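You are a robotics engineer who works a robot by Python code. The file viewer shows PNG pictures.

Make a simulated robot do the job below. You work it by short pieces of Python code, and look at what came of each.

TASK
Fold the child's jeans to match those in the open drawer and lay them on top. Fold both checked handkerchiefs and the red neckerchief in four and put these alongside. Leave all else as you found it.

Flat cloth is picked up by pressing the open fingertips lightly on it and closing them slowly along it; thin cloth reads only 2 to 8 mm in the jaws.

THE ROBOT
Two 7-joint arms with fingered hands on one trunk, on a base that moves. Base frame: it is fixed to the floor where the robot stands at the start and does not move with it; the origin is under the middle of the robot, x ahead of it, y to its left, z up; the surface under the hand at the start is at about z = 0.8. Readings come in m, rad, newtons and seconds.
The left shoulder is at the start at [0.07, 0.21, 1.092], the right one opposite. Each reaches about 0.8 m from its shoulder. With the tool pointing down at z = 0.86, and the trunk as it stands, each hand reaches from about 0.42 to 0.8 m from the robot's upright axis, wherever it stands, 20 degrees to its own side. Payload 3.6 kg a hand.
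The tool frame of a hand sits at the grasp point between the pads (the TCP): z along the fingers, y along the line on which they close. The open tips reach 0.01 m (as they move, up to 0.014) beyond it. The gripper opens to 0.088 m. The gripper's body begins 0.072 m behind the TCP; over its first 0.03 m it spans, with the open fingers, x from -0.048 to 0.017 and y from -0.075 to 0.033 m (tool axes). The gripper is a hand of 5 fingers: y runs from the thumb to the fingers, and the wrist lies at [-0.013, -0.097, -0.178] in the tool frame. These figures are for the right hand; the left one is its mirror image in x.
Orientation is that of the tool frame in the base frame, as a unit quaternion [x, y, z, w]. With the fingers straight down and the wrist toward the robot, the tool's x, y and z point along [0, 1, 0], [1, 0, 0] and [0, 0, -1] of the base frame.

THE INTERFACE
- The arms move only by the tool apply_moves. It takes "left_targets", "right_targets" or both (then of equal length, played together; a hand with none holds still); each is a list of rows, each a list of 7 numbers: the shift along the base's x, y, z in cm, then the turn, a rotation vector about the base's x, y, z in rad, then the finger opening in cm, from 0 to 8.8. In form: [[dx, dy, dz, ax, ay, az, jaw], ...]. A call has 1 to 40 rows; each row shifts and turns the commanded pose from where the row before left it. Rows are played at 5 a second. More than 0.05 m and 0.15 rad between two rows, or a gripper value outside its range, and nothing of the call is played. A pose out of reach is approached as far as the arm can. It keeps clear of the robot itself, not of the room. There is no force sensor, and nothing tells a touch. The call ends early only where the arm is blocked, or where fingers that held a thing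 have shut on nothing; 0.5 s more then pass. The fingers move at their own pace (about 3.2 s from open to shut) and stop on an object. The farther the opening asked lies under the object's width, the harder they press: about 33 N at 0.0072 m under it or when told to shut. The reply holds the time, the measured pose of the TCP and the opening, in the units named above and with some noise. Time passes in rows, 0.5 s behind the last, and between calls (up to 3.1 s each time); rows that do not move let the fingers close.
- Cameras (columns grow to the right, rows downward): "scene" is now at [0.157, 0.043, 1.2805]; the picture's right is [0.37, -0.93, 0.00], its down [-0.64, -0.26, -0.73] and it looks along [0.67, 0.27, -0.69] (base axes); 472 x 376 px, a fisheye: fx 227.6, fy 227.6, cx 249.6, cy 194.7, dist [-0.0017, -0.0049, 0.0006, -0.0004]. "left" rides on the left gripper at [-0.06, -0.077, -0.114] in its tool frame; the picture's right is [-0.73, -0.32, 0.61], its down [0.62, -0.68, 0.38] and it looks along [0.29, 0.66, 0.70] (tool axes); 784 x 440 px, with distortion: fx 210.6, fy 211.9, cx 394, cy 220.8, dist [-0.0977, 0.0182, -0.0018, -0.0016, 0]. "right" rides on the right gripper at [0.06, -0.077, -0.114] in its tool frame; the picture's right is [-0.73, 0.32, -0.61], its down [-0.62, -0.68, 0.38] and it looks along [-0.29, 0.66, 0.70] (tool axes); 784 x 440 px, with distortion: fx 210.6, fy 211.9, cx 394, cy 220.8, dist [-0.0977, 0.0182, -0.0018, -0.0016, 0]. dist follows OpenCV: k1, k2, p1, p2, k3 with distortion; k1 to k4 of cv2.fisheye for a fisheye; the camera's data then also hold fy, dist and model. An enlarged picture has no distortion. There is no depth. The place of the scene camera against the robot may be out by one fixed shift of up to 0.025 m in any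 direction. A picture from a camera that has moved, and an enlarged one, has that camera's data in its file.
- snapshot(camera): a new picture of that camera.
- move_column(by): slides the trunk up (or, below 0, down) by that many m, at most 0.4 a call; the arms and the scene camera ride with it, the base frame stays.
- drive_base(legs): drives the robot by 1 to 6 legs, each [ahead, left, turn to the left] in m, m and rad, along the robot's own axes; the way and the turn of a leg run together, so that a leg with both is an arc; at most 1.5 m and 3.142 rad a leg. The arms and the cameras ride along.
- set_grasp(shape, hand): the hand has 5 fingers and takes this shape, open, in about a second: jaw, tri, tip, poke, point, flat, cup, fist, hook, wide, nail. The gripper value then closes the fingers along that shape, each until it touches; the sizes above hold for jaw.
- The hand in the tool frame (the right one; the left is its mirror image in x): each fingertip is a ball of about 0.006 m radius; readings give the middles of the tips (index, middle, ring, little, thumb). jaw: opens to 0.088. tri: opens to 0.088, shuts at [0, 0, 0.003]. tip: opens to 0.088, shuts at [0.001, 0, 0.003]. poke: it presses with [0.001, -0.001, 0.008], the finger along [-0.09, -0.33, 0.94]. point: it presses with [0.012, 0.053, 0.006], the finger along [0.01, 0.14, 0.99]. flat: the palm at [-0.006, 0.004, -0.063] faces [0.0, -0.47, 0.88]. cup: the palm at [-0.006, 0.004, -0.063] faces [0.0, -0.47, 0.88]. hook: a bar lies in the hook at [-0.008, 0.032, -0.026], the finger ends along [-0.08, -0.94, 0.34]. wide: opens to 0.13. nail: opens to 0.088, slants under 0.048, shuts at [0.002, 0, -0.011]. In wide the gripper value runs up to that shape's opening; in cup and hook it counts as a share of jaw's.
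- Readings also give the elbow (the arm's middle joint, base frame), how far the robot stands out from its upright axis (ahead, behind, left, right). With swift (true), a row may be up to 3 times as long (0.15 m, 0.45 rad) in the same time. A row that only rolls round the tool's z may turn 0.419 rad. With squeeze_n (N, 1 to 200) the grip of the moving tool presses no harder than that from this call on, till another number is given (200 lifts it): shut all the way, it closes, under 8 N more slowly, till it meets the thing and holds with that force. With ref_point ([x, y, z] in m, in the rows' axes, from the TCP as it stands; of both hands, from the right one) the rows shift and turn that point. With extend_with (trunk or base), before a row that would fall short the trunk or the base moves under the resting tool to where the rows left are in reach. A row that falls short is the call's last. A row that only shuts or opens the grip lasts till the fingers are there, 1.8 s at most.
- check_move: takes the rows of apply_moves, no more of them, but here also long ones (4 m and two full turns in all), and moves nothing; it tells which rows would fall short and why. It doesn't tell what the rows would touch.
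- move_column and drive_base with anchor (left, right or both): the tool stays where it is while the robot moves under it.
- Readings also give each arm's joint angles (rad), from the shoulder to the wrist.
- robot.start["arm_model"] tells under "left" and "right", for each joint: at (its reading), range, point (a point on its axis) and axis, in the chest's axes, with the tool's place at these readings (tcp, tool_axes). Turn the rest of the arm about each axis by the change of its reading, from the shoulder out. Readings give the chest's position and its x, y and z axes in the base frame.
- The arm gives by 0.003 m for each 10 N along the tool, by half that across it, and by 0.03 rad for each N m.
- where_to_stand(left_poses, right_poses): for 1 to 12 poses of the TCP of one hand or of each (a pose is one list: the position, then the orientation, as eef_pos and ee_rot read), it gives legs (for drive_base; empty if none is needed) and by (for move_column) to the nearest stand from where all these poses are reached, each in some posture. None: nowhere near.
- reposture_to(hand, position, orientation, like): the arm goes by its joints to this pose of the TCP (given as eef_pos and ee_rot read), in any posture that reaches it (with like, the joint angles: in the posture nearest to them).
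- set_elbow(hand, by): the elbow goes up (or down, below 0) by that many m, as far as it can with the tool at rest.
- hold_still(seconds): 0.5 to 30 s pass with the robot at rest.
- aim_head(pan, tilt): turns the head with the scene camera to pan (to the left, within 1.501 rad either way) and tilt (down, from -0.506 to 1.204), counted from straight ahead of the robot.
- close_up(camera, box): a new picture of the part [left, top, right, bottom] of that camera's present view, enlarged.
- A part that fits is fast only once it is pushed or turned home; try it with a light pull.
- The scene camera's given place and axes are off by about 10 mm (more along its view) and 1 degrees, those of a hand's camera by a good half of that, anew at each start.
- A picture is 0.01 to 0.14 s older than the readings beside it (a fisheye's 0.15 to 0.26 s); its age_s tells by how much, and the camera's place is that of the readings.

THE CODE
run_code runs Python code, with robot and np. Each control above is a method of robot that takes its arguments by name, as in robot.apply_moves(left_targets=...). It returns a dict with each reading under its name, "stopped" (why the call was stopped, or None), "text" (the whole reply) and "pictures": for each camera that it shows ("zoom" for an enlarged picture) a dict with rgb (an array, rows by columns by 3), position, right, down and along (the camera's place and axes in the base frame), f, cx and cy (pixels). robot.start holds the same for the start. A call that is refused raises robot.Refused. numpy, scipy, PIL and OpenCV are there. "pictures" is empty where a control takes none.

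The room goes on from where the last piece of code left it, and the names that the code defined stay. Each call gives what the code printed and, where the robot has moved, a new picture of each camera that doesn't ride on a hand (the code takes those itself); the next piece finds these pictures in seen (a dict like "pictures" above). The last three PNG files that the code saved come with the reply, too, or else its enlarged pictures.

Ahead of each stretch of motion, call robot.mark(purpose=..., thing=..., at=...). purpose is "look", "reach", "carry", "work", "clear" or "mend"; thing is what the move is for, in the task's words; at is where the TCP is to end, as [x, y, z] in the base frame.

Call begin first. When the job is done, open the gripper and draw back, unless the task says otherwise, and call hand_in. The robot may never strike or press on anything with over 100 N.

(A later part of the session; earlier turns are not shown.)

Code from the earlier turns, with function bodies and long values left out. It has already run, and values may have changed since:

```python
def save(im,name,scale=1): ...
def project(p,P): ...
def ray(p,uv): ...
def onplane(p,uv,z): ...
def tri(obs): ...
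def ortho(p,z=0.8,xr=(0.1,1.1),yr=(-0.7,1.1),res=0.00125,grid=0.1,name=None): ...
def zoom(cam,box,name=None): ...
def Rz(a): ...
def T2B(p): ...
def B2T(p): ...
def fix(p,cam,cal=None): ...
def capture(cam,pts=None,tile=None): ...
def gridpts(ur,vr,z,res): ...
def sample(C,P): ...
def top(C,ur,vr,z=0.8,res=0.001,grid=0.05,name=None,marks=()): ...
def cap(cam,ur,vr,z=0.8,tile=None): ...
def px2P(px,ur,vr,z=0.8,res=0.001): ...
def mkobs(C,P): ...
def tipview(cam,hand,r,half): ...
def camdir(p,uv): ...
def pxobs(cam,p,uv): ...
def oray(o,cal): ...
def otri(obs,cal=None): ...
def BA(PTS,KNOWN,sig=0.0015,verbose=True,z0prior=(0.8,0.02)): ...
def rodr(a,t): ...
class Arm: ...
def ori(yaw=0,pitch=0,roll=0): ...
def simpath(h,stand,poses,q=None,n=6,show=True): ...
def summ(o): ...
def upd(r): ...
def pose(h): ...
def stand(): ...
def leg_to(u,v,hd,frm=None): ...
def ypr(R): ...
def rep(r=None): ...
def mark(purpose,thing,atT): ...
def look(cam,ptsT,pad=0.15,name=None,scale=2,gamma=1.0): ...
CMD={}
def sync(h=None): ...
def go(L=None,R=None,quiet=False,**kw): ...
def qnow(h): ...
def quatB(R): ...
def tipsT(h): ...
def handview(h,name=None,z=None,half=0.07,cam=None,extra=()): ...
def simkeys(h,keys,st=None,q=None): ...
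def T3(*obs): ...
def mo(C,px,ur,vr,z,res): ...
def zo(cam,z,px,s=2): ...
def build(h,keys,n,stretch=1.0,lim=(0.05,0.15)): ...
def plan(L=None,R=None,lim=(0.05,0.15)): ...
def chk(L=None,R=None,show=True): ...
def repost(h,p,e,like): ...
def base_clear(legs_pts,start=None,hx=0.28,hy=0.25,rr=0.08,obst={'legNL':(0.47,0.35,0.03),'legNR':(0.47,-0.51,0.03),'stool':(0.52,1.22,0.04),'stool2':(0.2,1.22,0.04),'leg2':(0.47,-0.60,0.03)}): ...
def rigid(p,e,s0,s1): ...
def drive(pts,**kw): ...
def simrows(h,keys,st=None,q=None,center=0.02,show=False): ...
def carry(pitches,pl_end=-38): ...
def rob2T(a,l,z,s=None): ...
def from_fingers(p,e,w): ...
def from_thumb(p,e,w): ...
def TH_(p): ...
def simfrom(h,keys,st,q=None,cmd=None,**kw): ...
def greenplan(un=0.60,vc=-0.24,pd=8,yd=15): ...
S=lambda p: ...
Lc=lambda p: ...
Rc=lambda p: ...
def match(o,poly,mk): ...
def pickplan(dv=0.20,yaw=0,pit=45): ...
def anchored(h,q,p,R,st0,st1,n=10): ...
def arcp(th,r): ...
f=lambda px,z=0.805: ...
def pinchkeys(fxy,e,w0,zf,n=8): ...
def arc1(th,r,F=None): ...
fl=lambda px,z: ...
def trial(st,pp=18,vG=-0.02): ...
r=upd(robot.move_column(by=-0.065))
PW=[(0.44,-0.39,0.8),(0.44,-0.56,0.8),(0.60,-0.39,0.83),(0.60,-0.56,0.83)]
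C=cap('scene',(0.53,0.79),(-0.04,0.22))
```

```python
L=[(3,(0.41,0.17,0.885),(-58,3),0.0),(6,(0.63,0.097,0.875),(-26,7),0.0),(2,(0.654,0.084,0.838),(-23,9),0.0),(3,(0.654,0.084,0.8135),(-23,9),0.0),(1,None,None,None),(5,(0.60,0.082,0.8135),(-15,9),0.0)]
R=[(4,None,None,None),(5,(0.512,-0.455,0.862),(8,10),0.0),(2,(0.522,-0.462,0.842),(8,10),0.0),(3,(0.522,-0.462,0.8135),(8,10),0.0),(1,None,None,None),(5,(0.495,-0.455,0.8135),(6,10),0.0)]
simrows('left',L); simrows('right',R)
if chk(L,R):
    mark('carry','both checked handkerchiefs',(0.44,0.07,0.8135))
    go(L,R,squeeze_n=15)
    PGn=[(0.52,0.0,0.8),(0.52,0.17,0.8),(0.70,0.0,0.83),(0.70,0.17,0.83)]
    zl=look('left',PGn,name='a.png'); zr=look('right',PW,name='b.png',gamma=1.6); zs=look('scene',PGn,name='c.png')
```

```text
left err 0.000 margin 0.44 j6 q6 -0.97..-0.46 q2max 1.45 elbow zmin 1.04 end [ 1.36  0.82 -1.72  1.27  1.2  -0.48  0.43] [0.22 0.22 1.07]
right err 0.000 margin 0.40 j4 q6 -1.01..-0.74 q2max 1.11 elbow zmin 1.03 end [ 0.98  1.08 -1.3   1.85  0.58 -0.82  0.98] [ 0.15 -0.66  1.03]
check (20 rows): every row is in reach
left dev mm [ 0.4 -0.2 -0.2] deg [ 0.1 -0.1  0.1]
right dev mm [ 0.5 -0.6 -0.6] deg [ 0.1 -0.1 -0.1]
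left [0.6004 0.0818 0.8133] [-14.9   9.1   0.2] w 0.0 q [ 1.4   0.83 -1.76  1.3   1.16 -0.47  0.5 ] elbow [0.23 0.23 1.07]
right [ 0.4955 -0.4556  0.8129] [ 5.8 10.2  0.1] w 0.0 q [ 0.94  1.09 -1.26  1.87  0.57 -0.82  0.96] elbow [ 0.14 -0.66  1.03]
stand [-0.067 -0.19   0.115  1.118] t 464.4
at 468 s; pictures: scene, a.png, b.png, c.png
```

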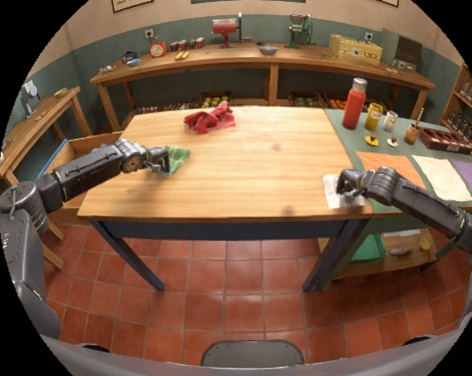

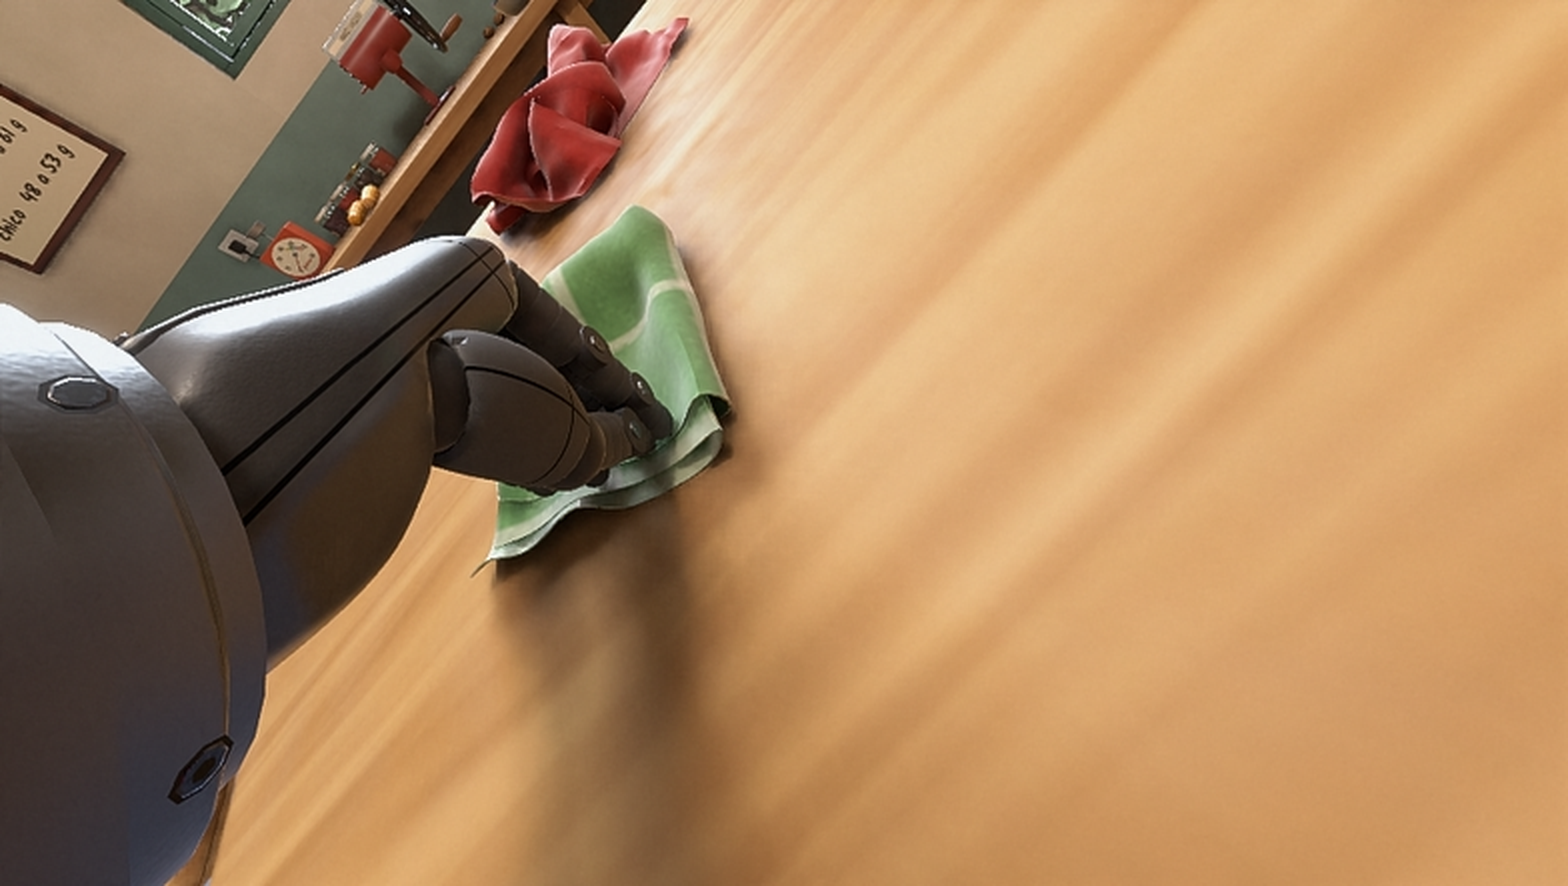

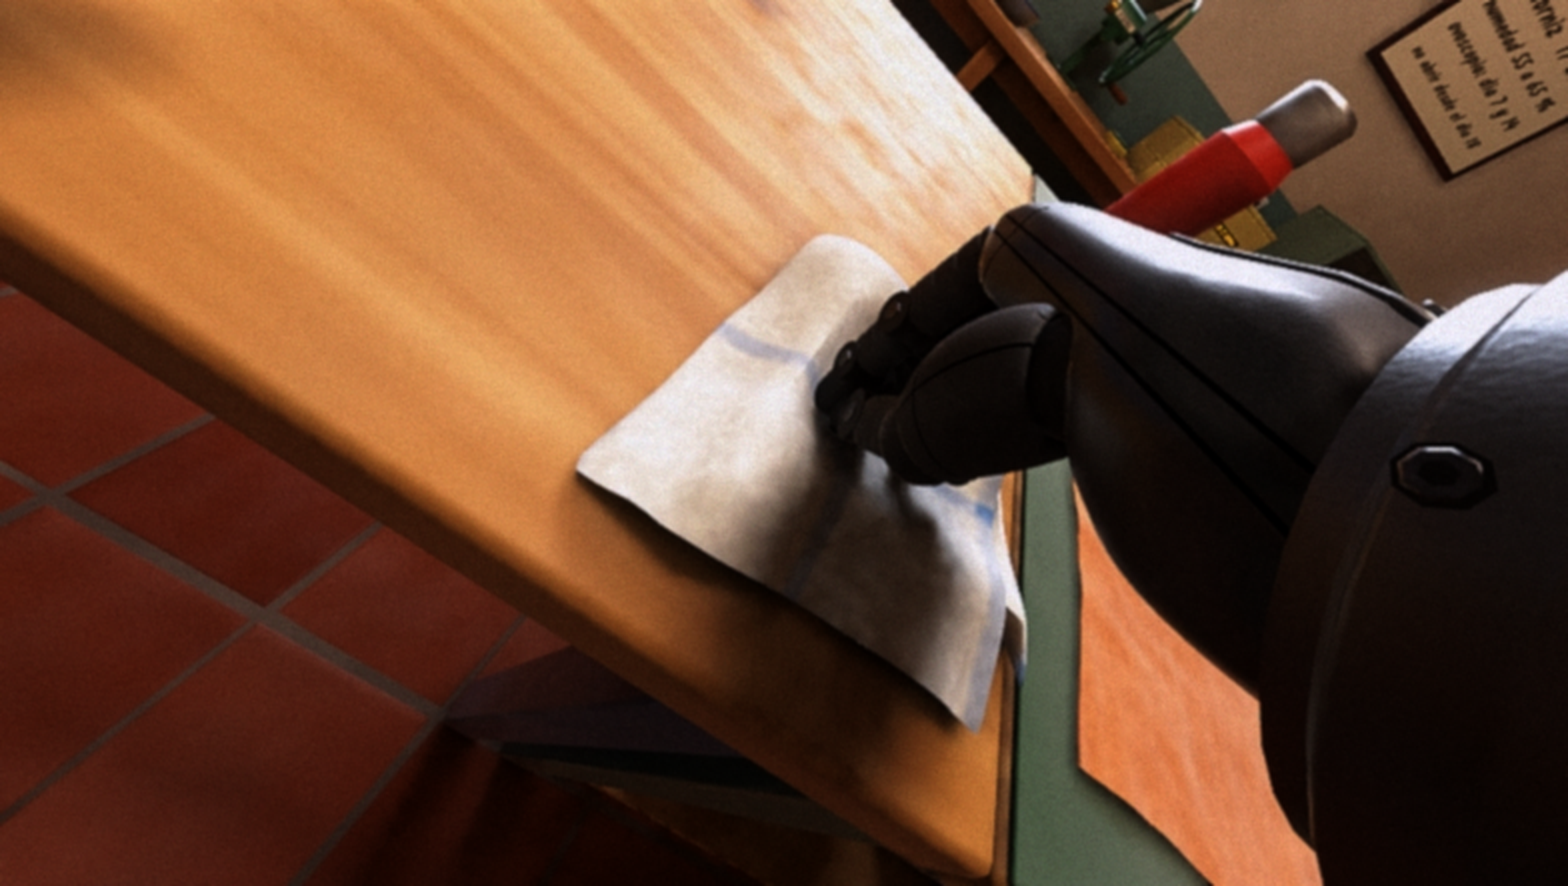

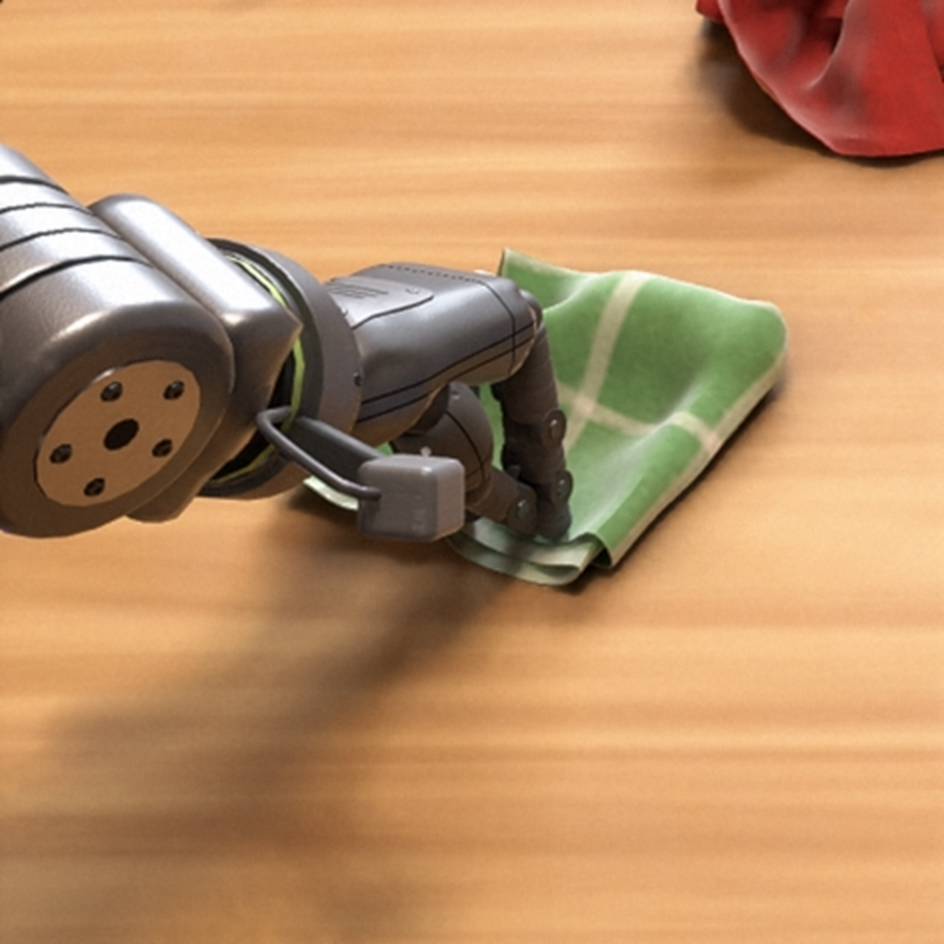

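```python
fr=lambda px,z: B2T(onplane(fix(zr,'right'),np.array(px)/2-0.5,z))
print('near-left',fr((578,470),0.806),'top corner',fr((975,728),0.806),'3rd corner',fr((1022,685),0.803),'far-left',fr((825,238),0.815),'edge',fr((600,660),0.80),fr((990,880),0.80))
PW2=[(0.42,-0.40,0.8),(0.42,-0.56,0.8),(0.50,-0.40,0.82),(0.50,-0.56,0.82)]
zs=look('scene',PW2,name='a.png',gamma=1.3); z1=look('right',[(0.42,-0.50,0.8),(0.42,-0.56,0.8),(0.50,-0.50,0.82),(0.50,-0.56,0.82)],name='b.png',gamma=1.0)
z2=look('left',PW2,name='c.png',gamma=1.3)
print(tipsT('left')); print(tipsT('right'))
```

```text
near-left [ 0.439921   -0.40992273  0.806     ] top corner [ 0.44696146 -0.5267189   0.806     ] 3rd corner [ 0.46689803 -0.54859636  0.803     ] far-left [ 0.54996012 -0.41334599  0.815     ] edge [ 0.41937185 -0.43618857  0.8       ] [ 0.42439728 -0.54306634  0.8       ]
Traceback (most recent call last):
  File "code196", line 5, in <module>
    z2=look('left',PW2,name='c.png',gamma=1.3)
  File "code14", line 6, in look
    z=robot.close_up(camera=cam,box=box)['pictures']['zoom']
      ~~~~~~~~~~~~~~^^^^^^^^^^^^^^^^^^^^
Refused: -9998 is not a number from 0 to 784
at 473 s; pictures: a.png, b.png
```

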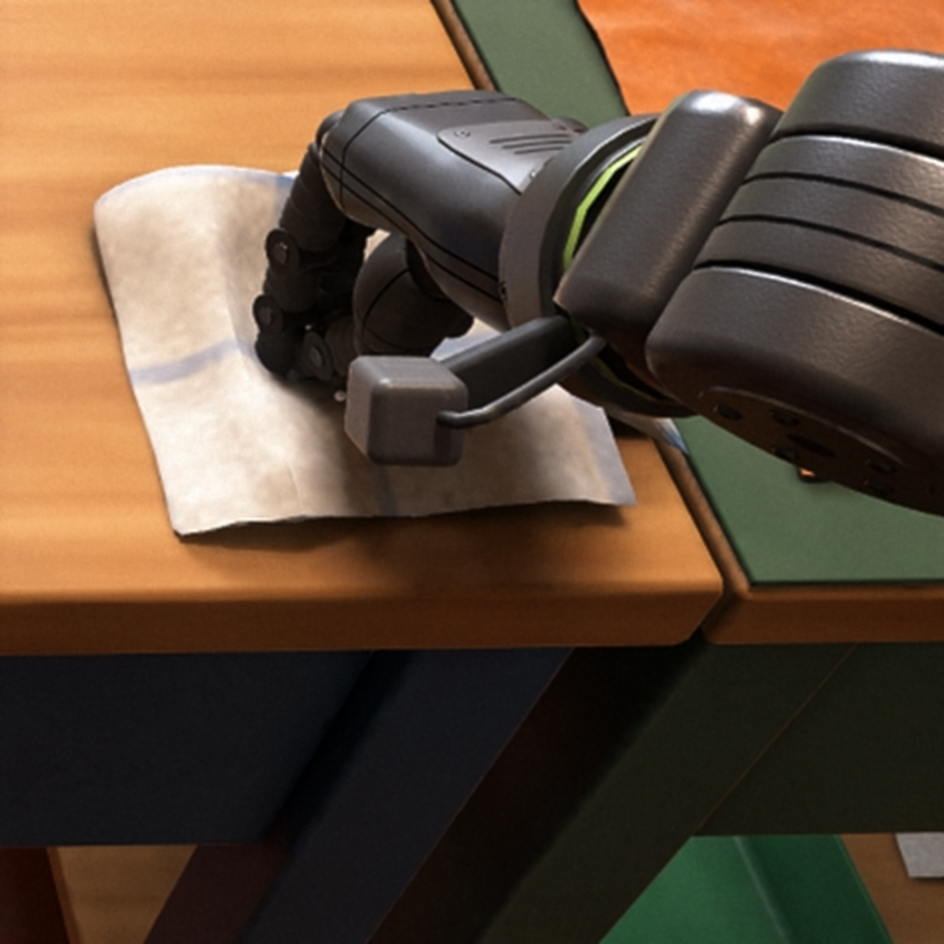

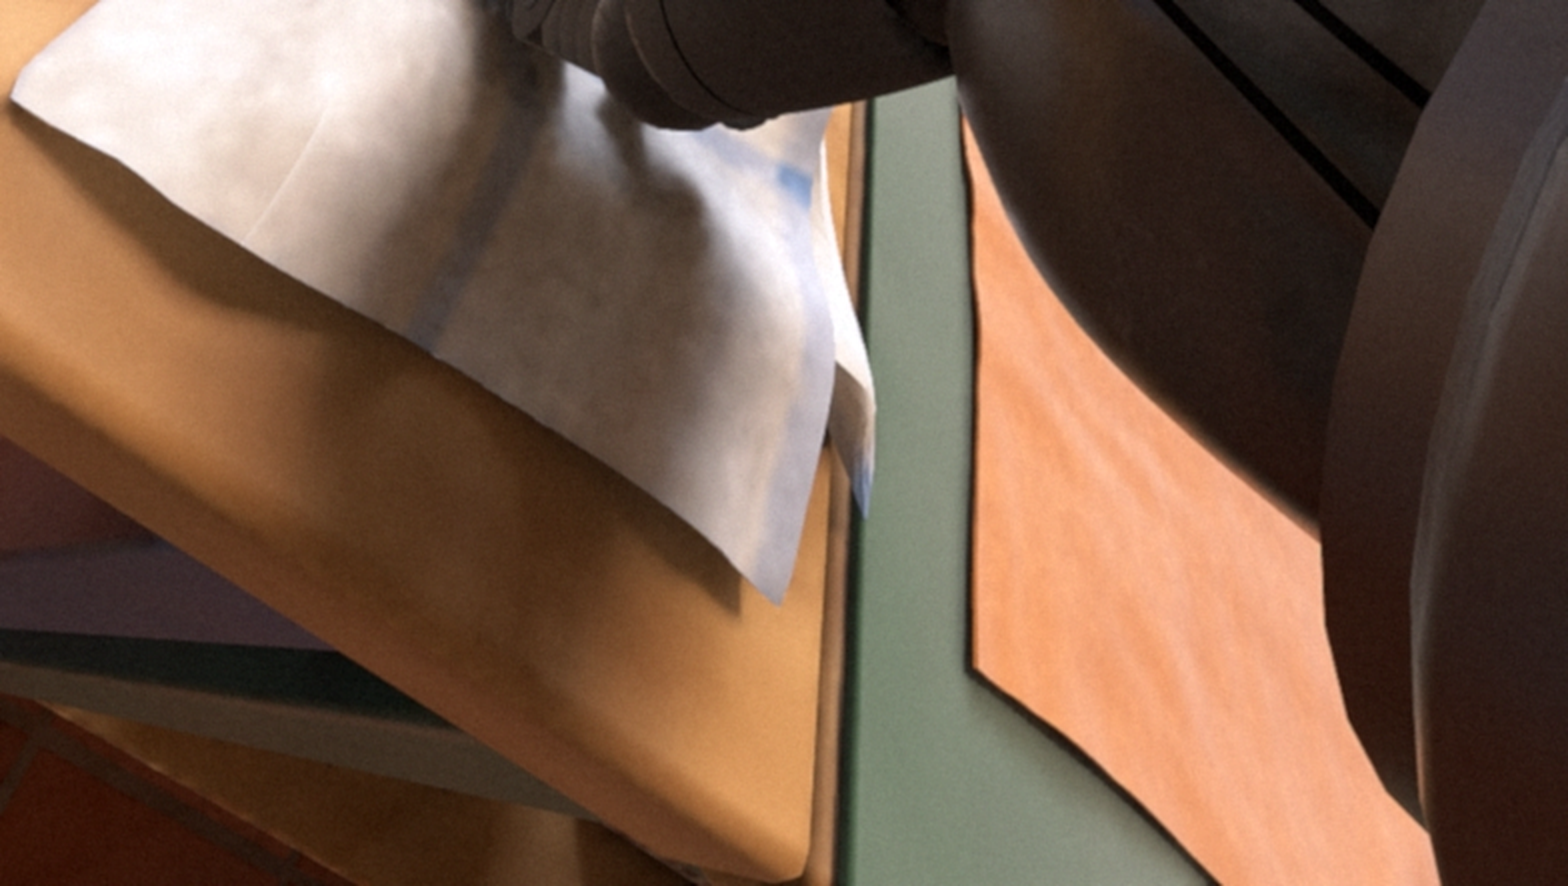

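```python
L=[(1,(0.603,0.082,0.826),(-16,9),0.0),(3,(0.652,0.084,0.828),(-23,9),0.0),(3,(0.654,0.084,0.8083),(-23,9),0.0),(1,None,None,None),(4,(0.630,0.084,0.8083),(-19,9),0.0)]
mark('carry','green checked handkerchief',(0.44,0.07,0.8083))
go(L,None)
zl=look('left',PGn,name='a.png'); zs=look('scene',PGn,name='b.png'); print(tipsT('left'))
```

```text
left dev mm [ 0.8 -0.1  1.9] deg [ 0.2 -0.5 -0. ]
left [0.6308 0.0839 0.8102] [-19.1   9.4   0.3] w 0.0 q [ 1.39  0.72 -1.77  1.06  1.57 -0.42  0.04] elbow [0.25 0.2  1.07]
right [ 0.4949 -0.4564  0.8132] [ 5.8 10.2  0.1] w 0.0 q [ 0.94  1.09 -1.26  1.86  0.57 -0.82  0.96] elbow [ 0.14 -0.66  1.03]
stand [-0.067 -0.19   0.115  1.118] t 477.0
[[0.62817742 0.07976314 0.80795362]
 [0.64064203 0.09144105 0.80703154]
 [0.63668793 0.10517504 0.80837415]
 [0.64103255 0.11883495 0.82036127]
 [0.63443853 0.08615495 0.81056195]]
at 477 s; pictures: scene, a.png, b.png
```

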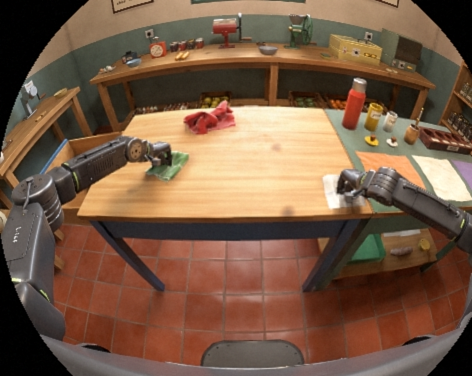

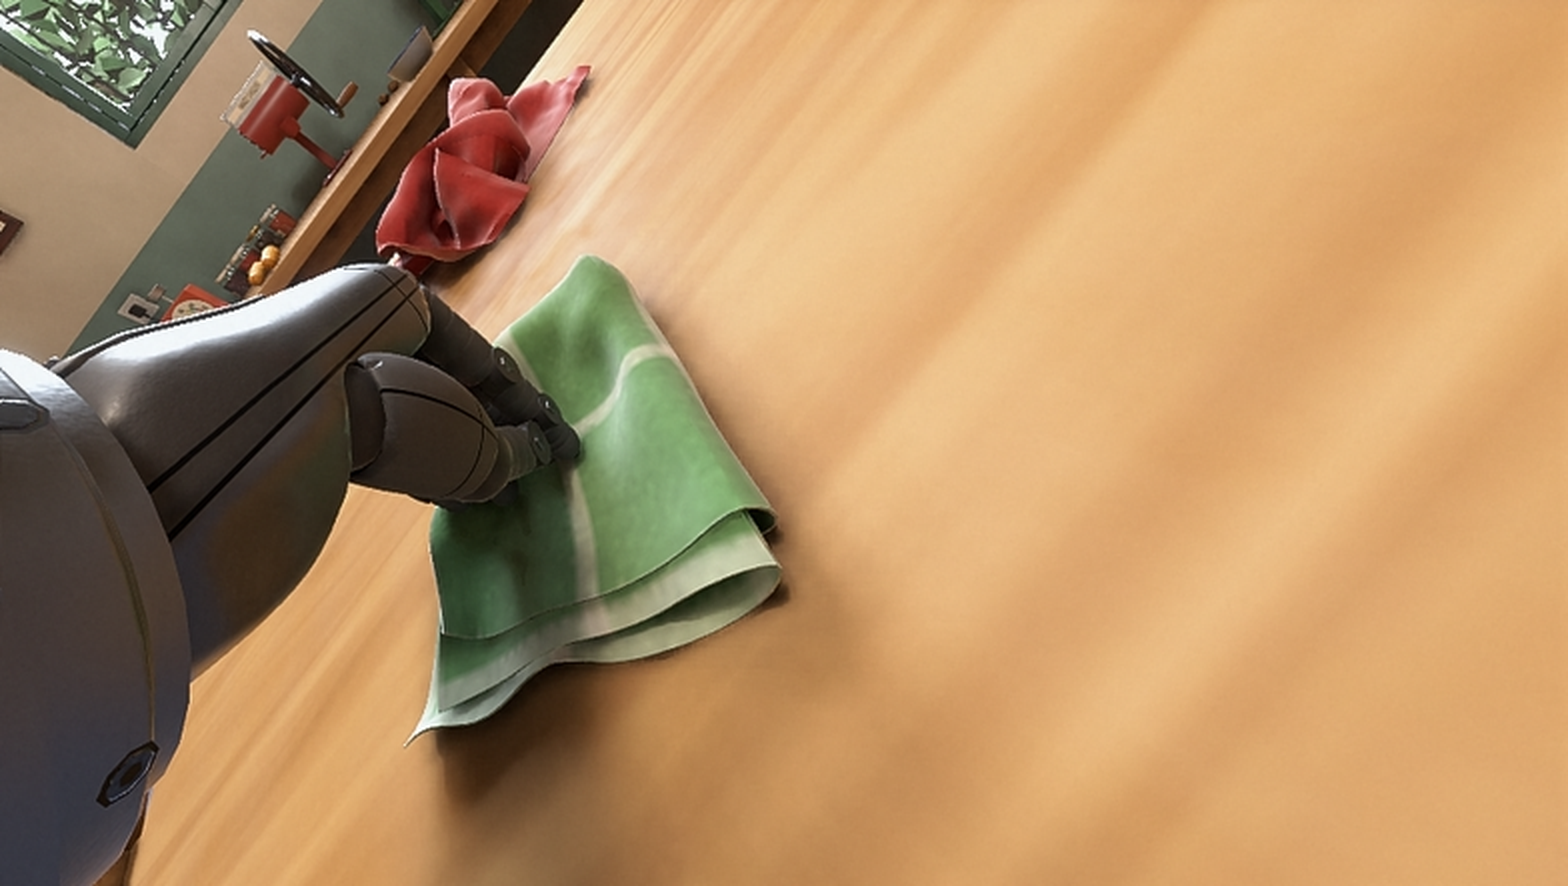

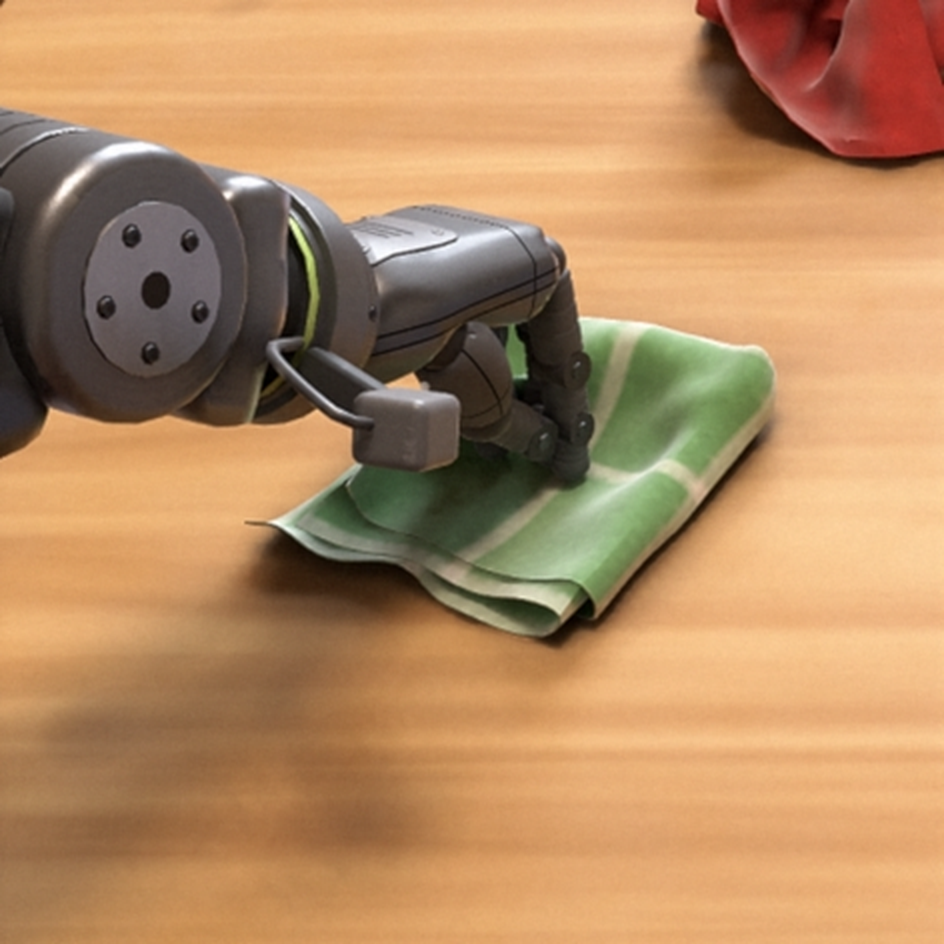

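```python
L=[(15,(0.446,0.062,0.8085),(0,10),0.0),(2,None,None,None)]
R=[(2,(0.507,-0.458,0.8132),(7,10),0.0),(2,(0.518,-0.461,0.822),(8,10),0.0),(3,(0.519,-0.461,0.8083),(8,10),0.0),(1,None,None,None),(8,(0.449,-0.440,0.8083),(3,10),0.0),(1,None,None,None)]
simrows('left',L); simrows('right',R)
if chk(L,R):
    mark('carry','both checked handkerchiefs',(0.446,0.062,0.8085))
    go(L,R)
    PGn=[(0.37,-0.01,0.8),(0.37,0.15,0.8),(0.52,-0.01,0.83),(0.52,0.15,0.83)]; PWn=[(0.37,-0.38,0.8),(0.37,-0.54,0.8),(0.52,-0.38,0.83),(0.52,-0.54,0.83)]
    zl=look('left',PGn,name='a.png'); zr=look('right',PWn,name='b.png',gamma=1.3)
    zsg=look('scene',PGn); zsw=look('scene',PWn); save(np.hstack([zsg['rgb'],zsw['rgb']]),'c.png',2)
```

```text
left err 0.000 margin 0.46 j4 q6 -0.94..-0.40 q2max 1.14 elbow zmin 1.06 end [ 1.2   1.14 -1.66  2.06  0.38 -0.94  1.38] [0.14 0.29 1.06]
right err 0.000 margin 0.47 j4 q6 -0.94..-0.75 q2max 1.13 elbow zmin 1.02 end [ 0.86  1.13 -1.25  2.04  0.42 -0.94  1.15] [ 0.12 -0.67  1.02]
check (17 rows): every row is in reach
left dev mm [-0.   0.4  1.9] deg [ 0.3 -0.2 -0.1]
right dev mm [ 0.6 -0.8  1.9] deg [-0.2 -0.2  0.2]
left [0.446  0.0624 0.8104] [-0.1 10.2  0.3] w 0.0 q [ 1.25  1.15 -1.71  2.08  0.37 -0.95  1.4 ] elbow [0.14 0.29 1.07]
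right [ 0.4496 -0.4408  0.8102] [ 3.2 10.2 -0.2] w 0.0 q [ 0.87  1.14 -1.25  2.06  0.42 -0.94  1.15] elbow [ 0.12 -0.67  1.03]
stand [-0.067 -0.19   0.115  1.118] t 480.5
at 481 s; pictures: scene, a.png, b.png, c.png
```

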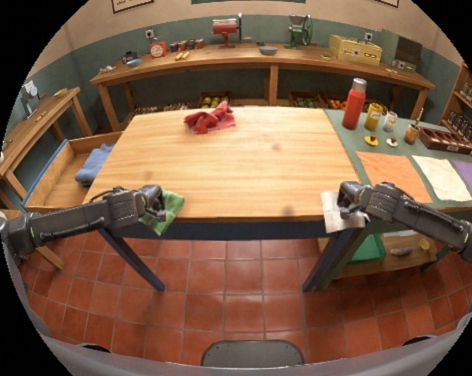

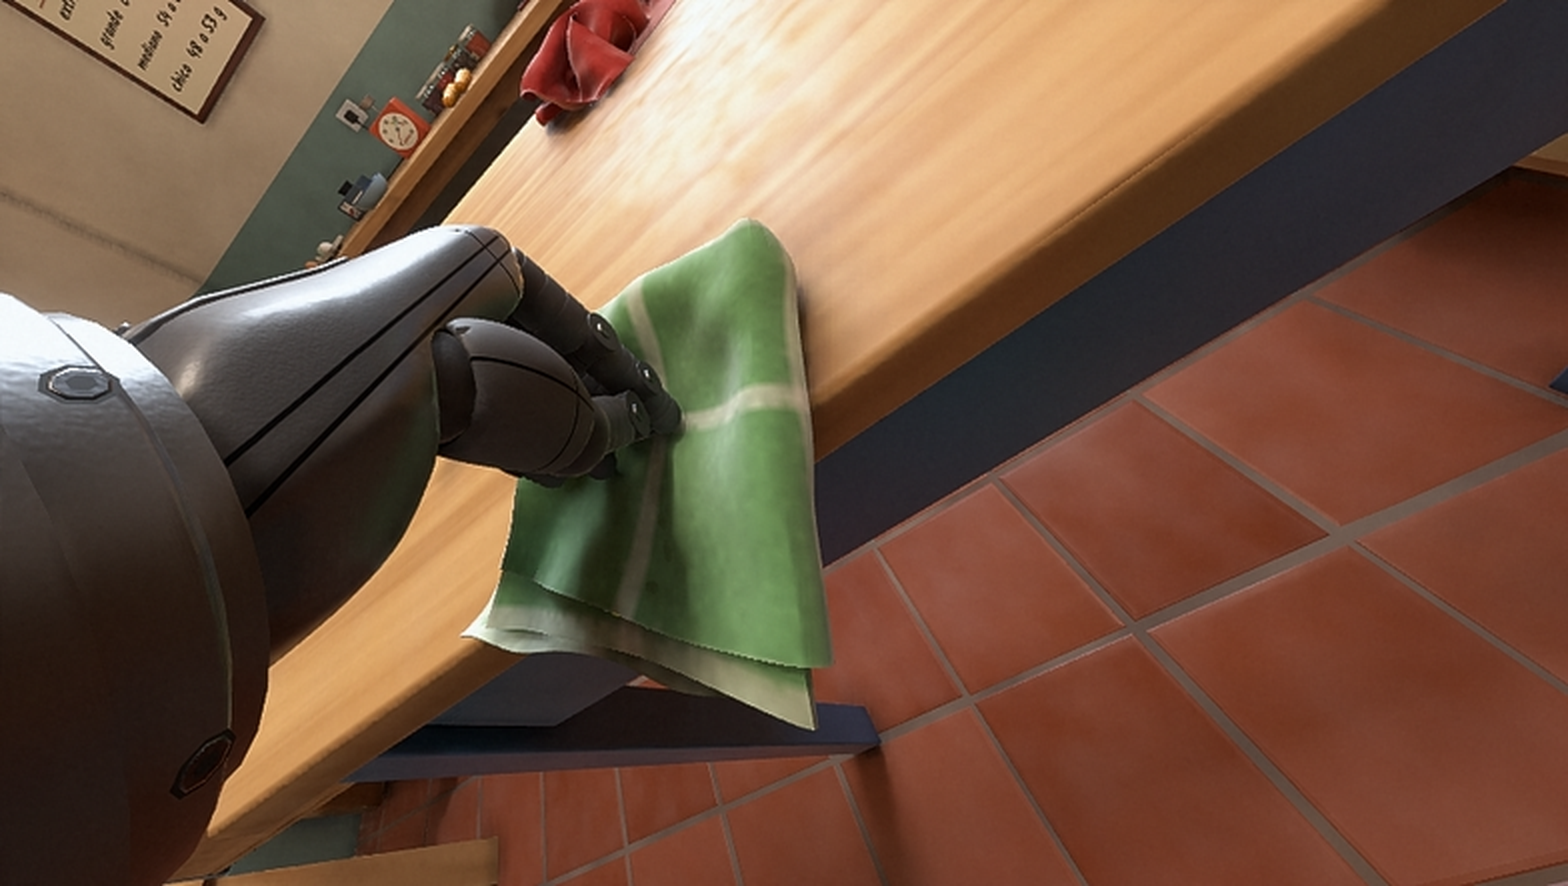

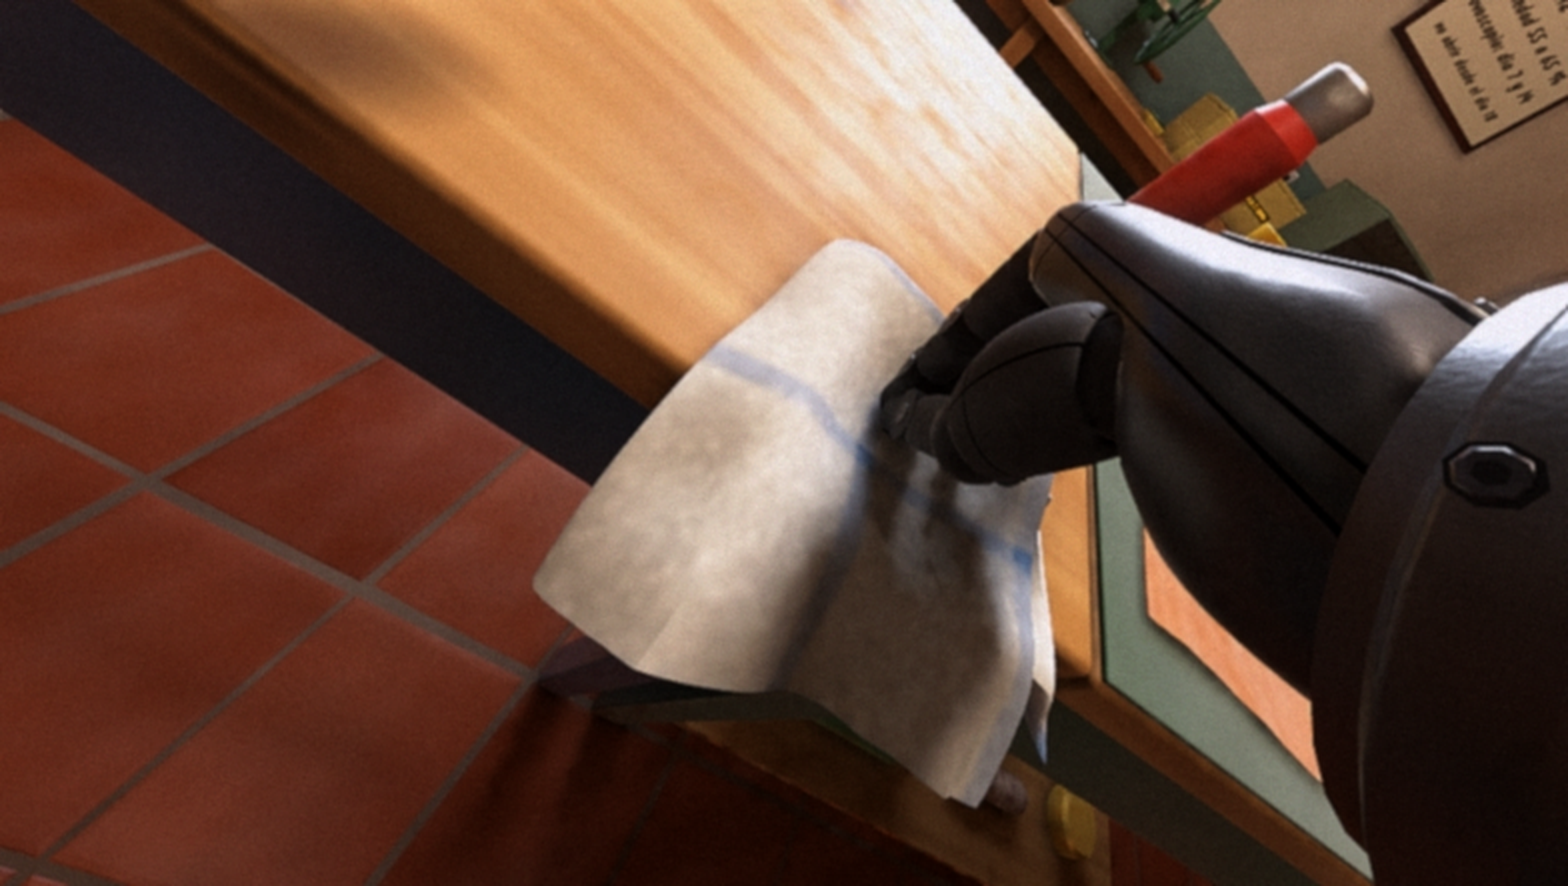

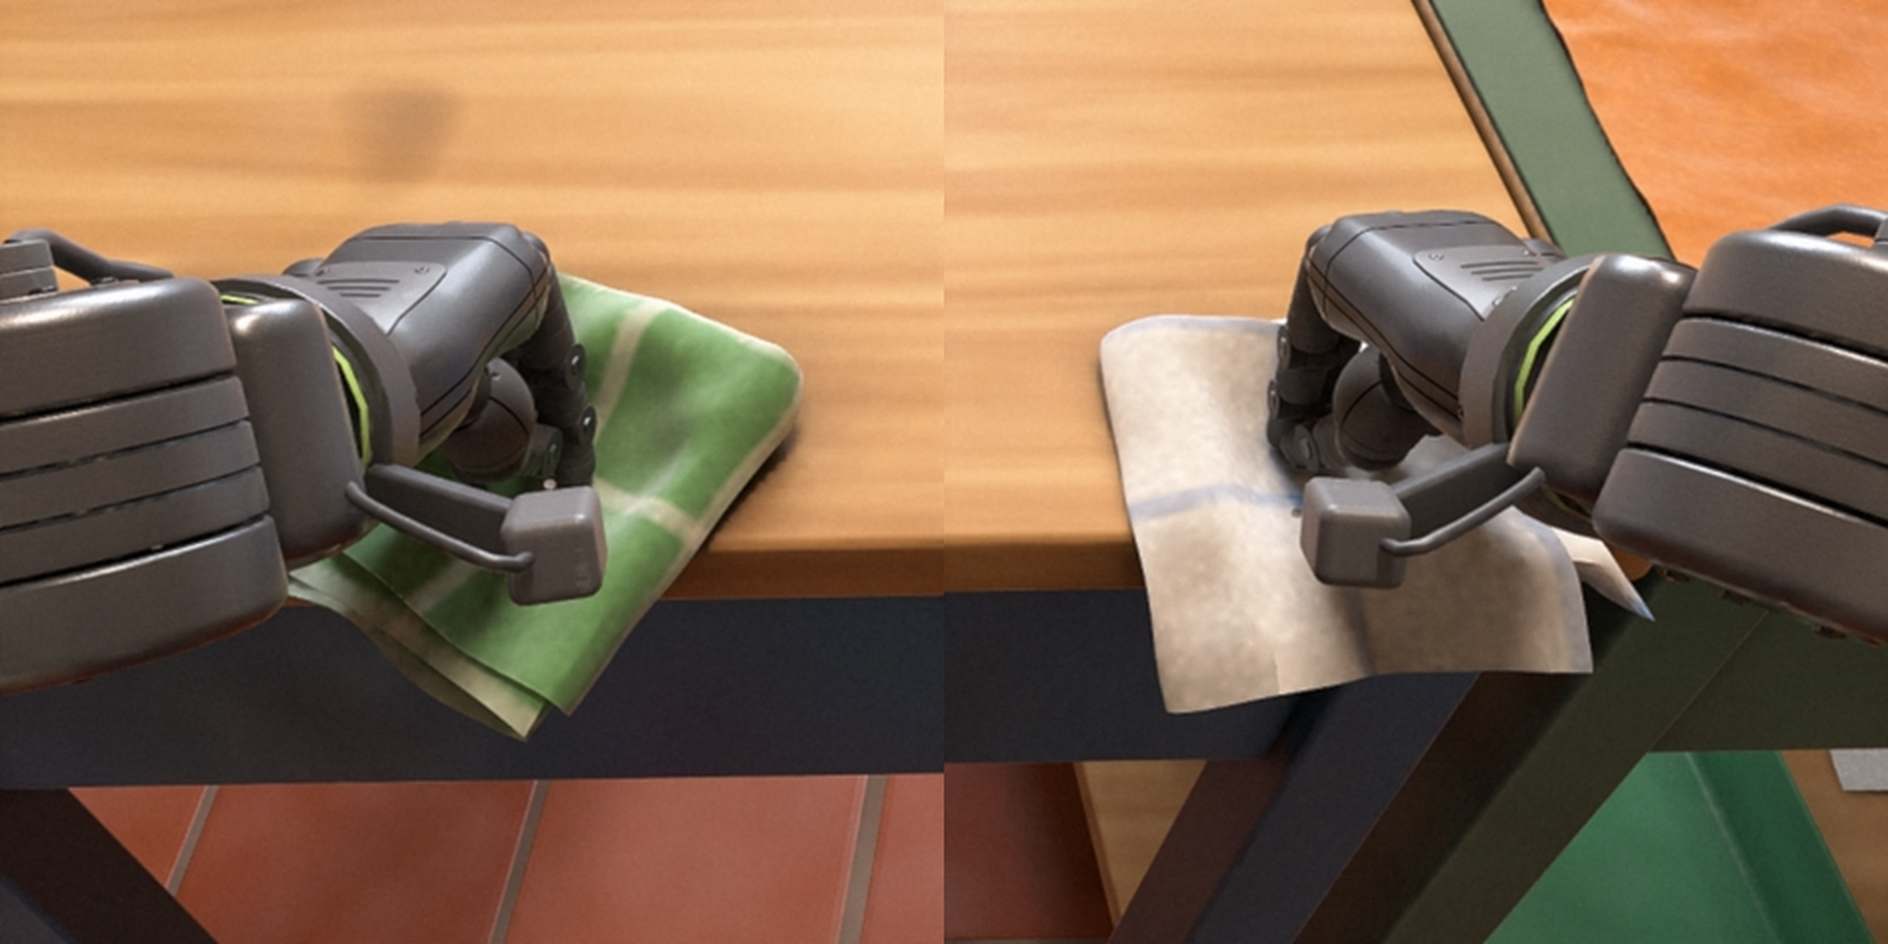

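```python
zs=zsg
print('G inner spine end',T3(S((527,740)),Lc((815,730))),'outer',T3(S((568,714)),Lc((831,665))))
print('G 1st quarter',T3(S((418,612)),Lc((625,615))),'1st corner',T3(S((345,555)),Lc((533,582))))
fl=lambda px,z: B2T(onplane(fix(zl,'left'),np.array(px)/2-0.5,z))
print('3rd corner',fl((461,635),0.806),'far right',T3(S((795,370)),Lc((750,220))),'spine mid',T3(S((700,530)),Lc((808,400))))
zs=zsw
S2=lambda p: S((p[0]-944,p[1]))
print('W near-left',T3(S2((1168,712)),Rc((533,585))),'kink',T3(S2((1278,693)),Rc((640,671))),'stripe',T3(S2((1372,675)),Rc((782,689))),'top corner',T3(S2((1592,672)),Rc((975,807))),'3rd',T3(S2((1653,619)),Rc((1046,762))))
print(tipsT('left')); print(tipsT('right'))
```

```text
G inner spine end (array([0.364, 0.054, 0.796]), array([0.3, 0.3])) outer (array([0.373, 0.046, 0.795]), array([0.3, 0.3]))
G 1st quarter (array([0.399, 0.09 , 0.805]), array([0.3, 0.3])) 1st corner (array([0.41 , 0.107, 0.82 ]), array([2.8, 2.8]))
3rd corner [0.42442328 0.16453925 0.806     ] far right (array([ 0.468, -0.002,  0.824]), array([2., 2.])) spine mid (array([0.421, 0.018, 0.807]), array([1.8, 1.8]))
W near-left (array([ 0.38 , -0.394,  0.776]), array([0.7, 0.7])) kink (array([ 0.373, -0.417,  0.797]), array([0.8, 0.8])) stripe (array([ 0.382, -0.446,  0.792]), array([0.2, 0.2])) top corner (array([ 0.382, -0.507,  0.792]), array([0.5, 0.5])) 3rd (array([ 0.398, -0.53 ,  0.794]), array([0.4, 0.4]))
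[[0.44483979 0.0575642  0.80814197]
 [0.45285024 0.07265553 0.80732072]
 [0.44463259 0.084363   0.80853128]
 [0.44413207 0.0987061  0.82049727]
 [0.44864801 0.06564536 0.81079761]]
[[ 0.45566513 -0.43875334  0.80713567]
 [ 0.4509279  -0.44952897  0.80854437]
 [ 0.44954869 -0.46382353  0.80992399]
 [ 0.45029862 -0.47607066  0.81972885]
 [ 0.44925612 -0.44120754  0.80901223]]
at 481 s; pictures: none, as the robot has not moved
```

```python
L=[(8,(0.444,0.018,0.8085),(0,10),0.0),(5,None,None,None)]
R=[(2,(0.448,-0.442,0.845),(3,11),0.0),(3,(0.405,-0.455,0.862),(4,24),0.025),(5,(0.362,-0.468,0.822),(5,43),0.06),(3,(0.366,-0.468,0.795),(5,45),0.06)]
R2=[(3,(0.403,-0.465,0.797),(5,45),0.06),(6,(0.409,-0.465,0.803),(5,45),0.0),(5,(0.425,-0.465,0.96),(5,30),0.0)]
simrows('left',L); simrows('right',R+R2)
if chk(L,R) and chk(None,R+R2):
    mark('reach','white checked handkerchief',(0.408,-0.465,0.803))
    go(L,R)
    PGn=[(0.36,-0.06,0.8),(0.36,0.11,0.8),(0.52,-0.06,0.83),(0.52,0.11,0.83)]; PWn=[(0.37,-0.38,0.78),(0.37,-0.54,0.78),(0.52,-0.38,0.83),(0.52,-0.54,0.83)]
    zl=look('left',PGn,name='a.png'); zr=look('right',PWn,name='b.png',gamma=0.9)
    zsg=look('scene',PGn); zsw=look('scene',PWn); save(np.hstack([zsg['rgb'],zsw['rgb']]),'c.png',2)
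```

```text
left err 0.000 margin 0.36 j6 q6 -1.06..-0.94 q2max 1.13 elbow zmin 1.05 end [ 1.22  1.03 -1.69  2.08  0.35 -1.06  1.46] [0.17 0.27 1.05]
right err 0.000 margin 0.13 j4 q6 -1.00..-0.81 q2max 1.47 elbow zmin 1.01 end [ 0.88  1.47 -1.07  2.39  0.29 -0.85  1.31] [ 0.05 -0.7   1.09]
check (13 rows): every row is in reach
check (27 rows): every row is in reach
left dev mm [-0.8  0.8  1.8] deg [ 0.4 -0.2 -0.1]
right dev mm [-0.5 -0.6 -0.5] deg [ 0.1  0.  -0. ]
left [0.4432 0.0188 0.8103] [-0.2 10.2  0.4] w 0.0 q [ 1.23  1.04 -1.69  2.1   0.34 -1.08  1.46] elbow [0.17 0.27 1.05]
right [ 0.3655 -0.4686  0.7945] [ 4.9 45.   0.1] w 0.0606 q [ 0.41  1.34 -1.4   2.17 -1.07 -1.01  2.18] elbow [ 0.04 -0.69  1.03]
stand [-0.067 -0.19   0.115  1.118] t 484.0
at 484 s; pictures: scene, a.png, b.png, c.png
```

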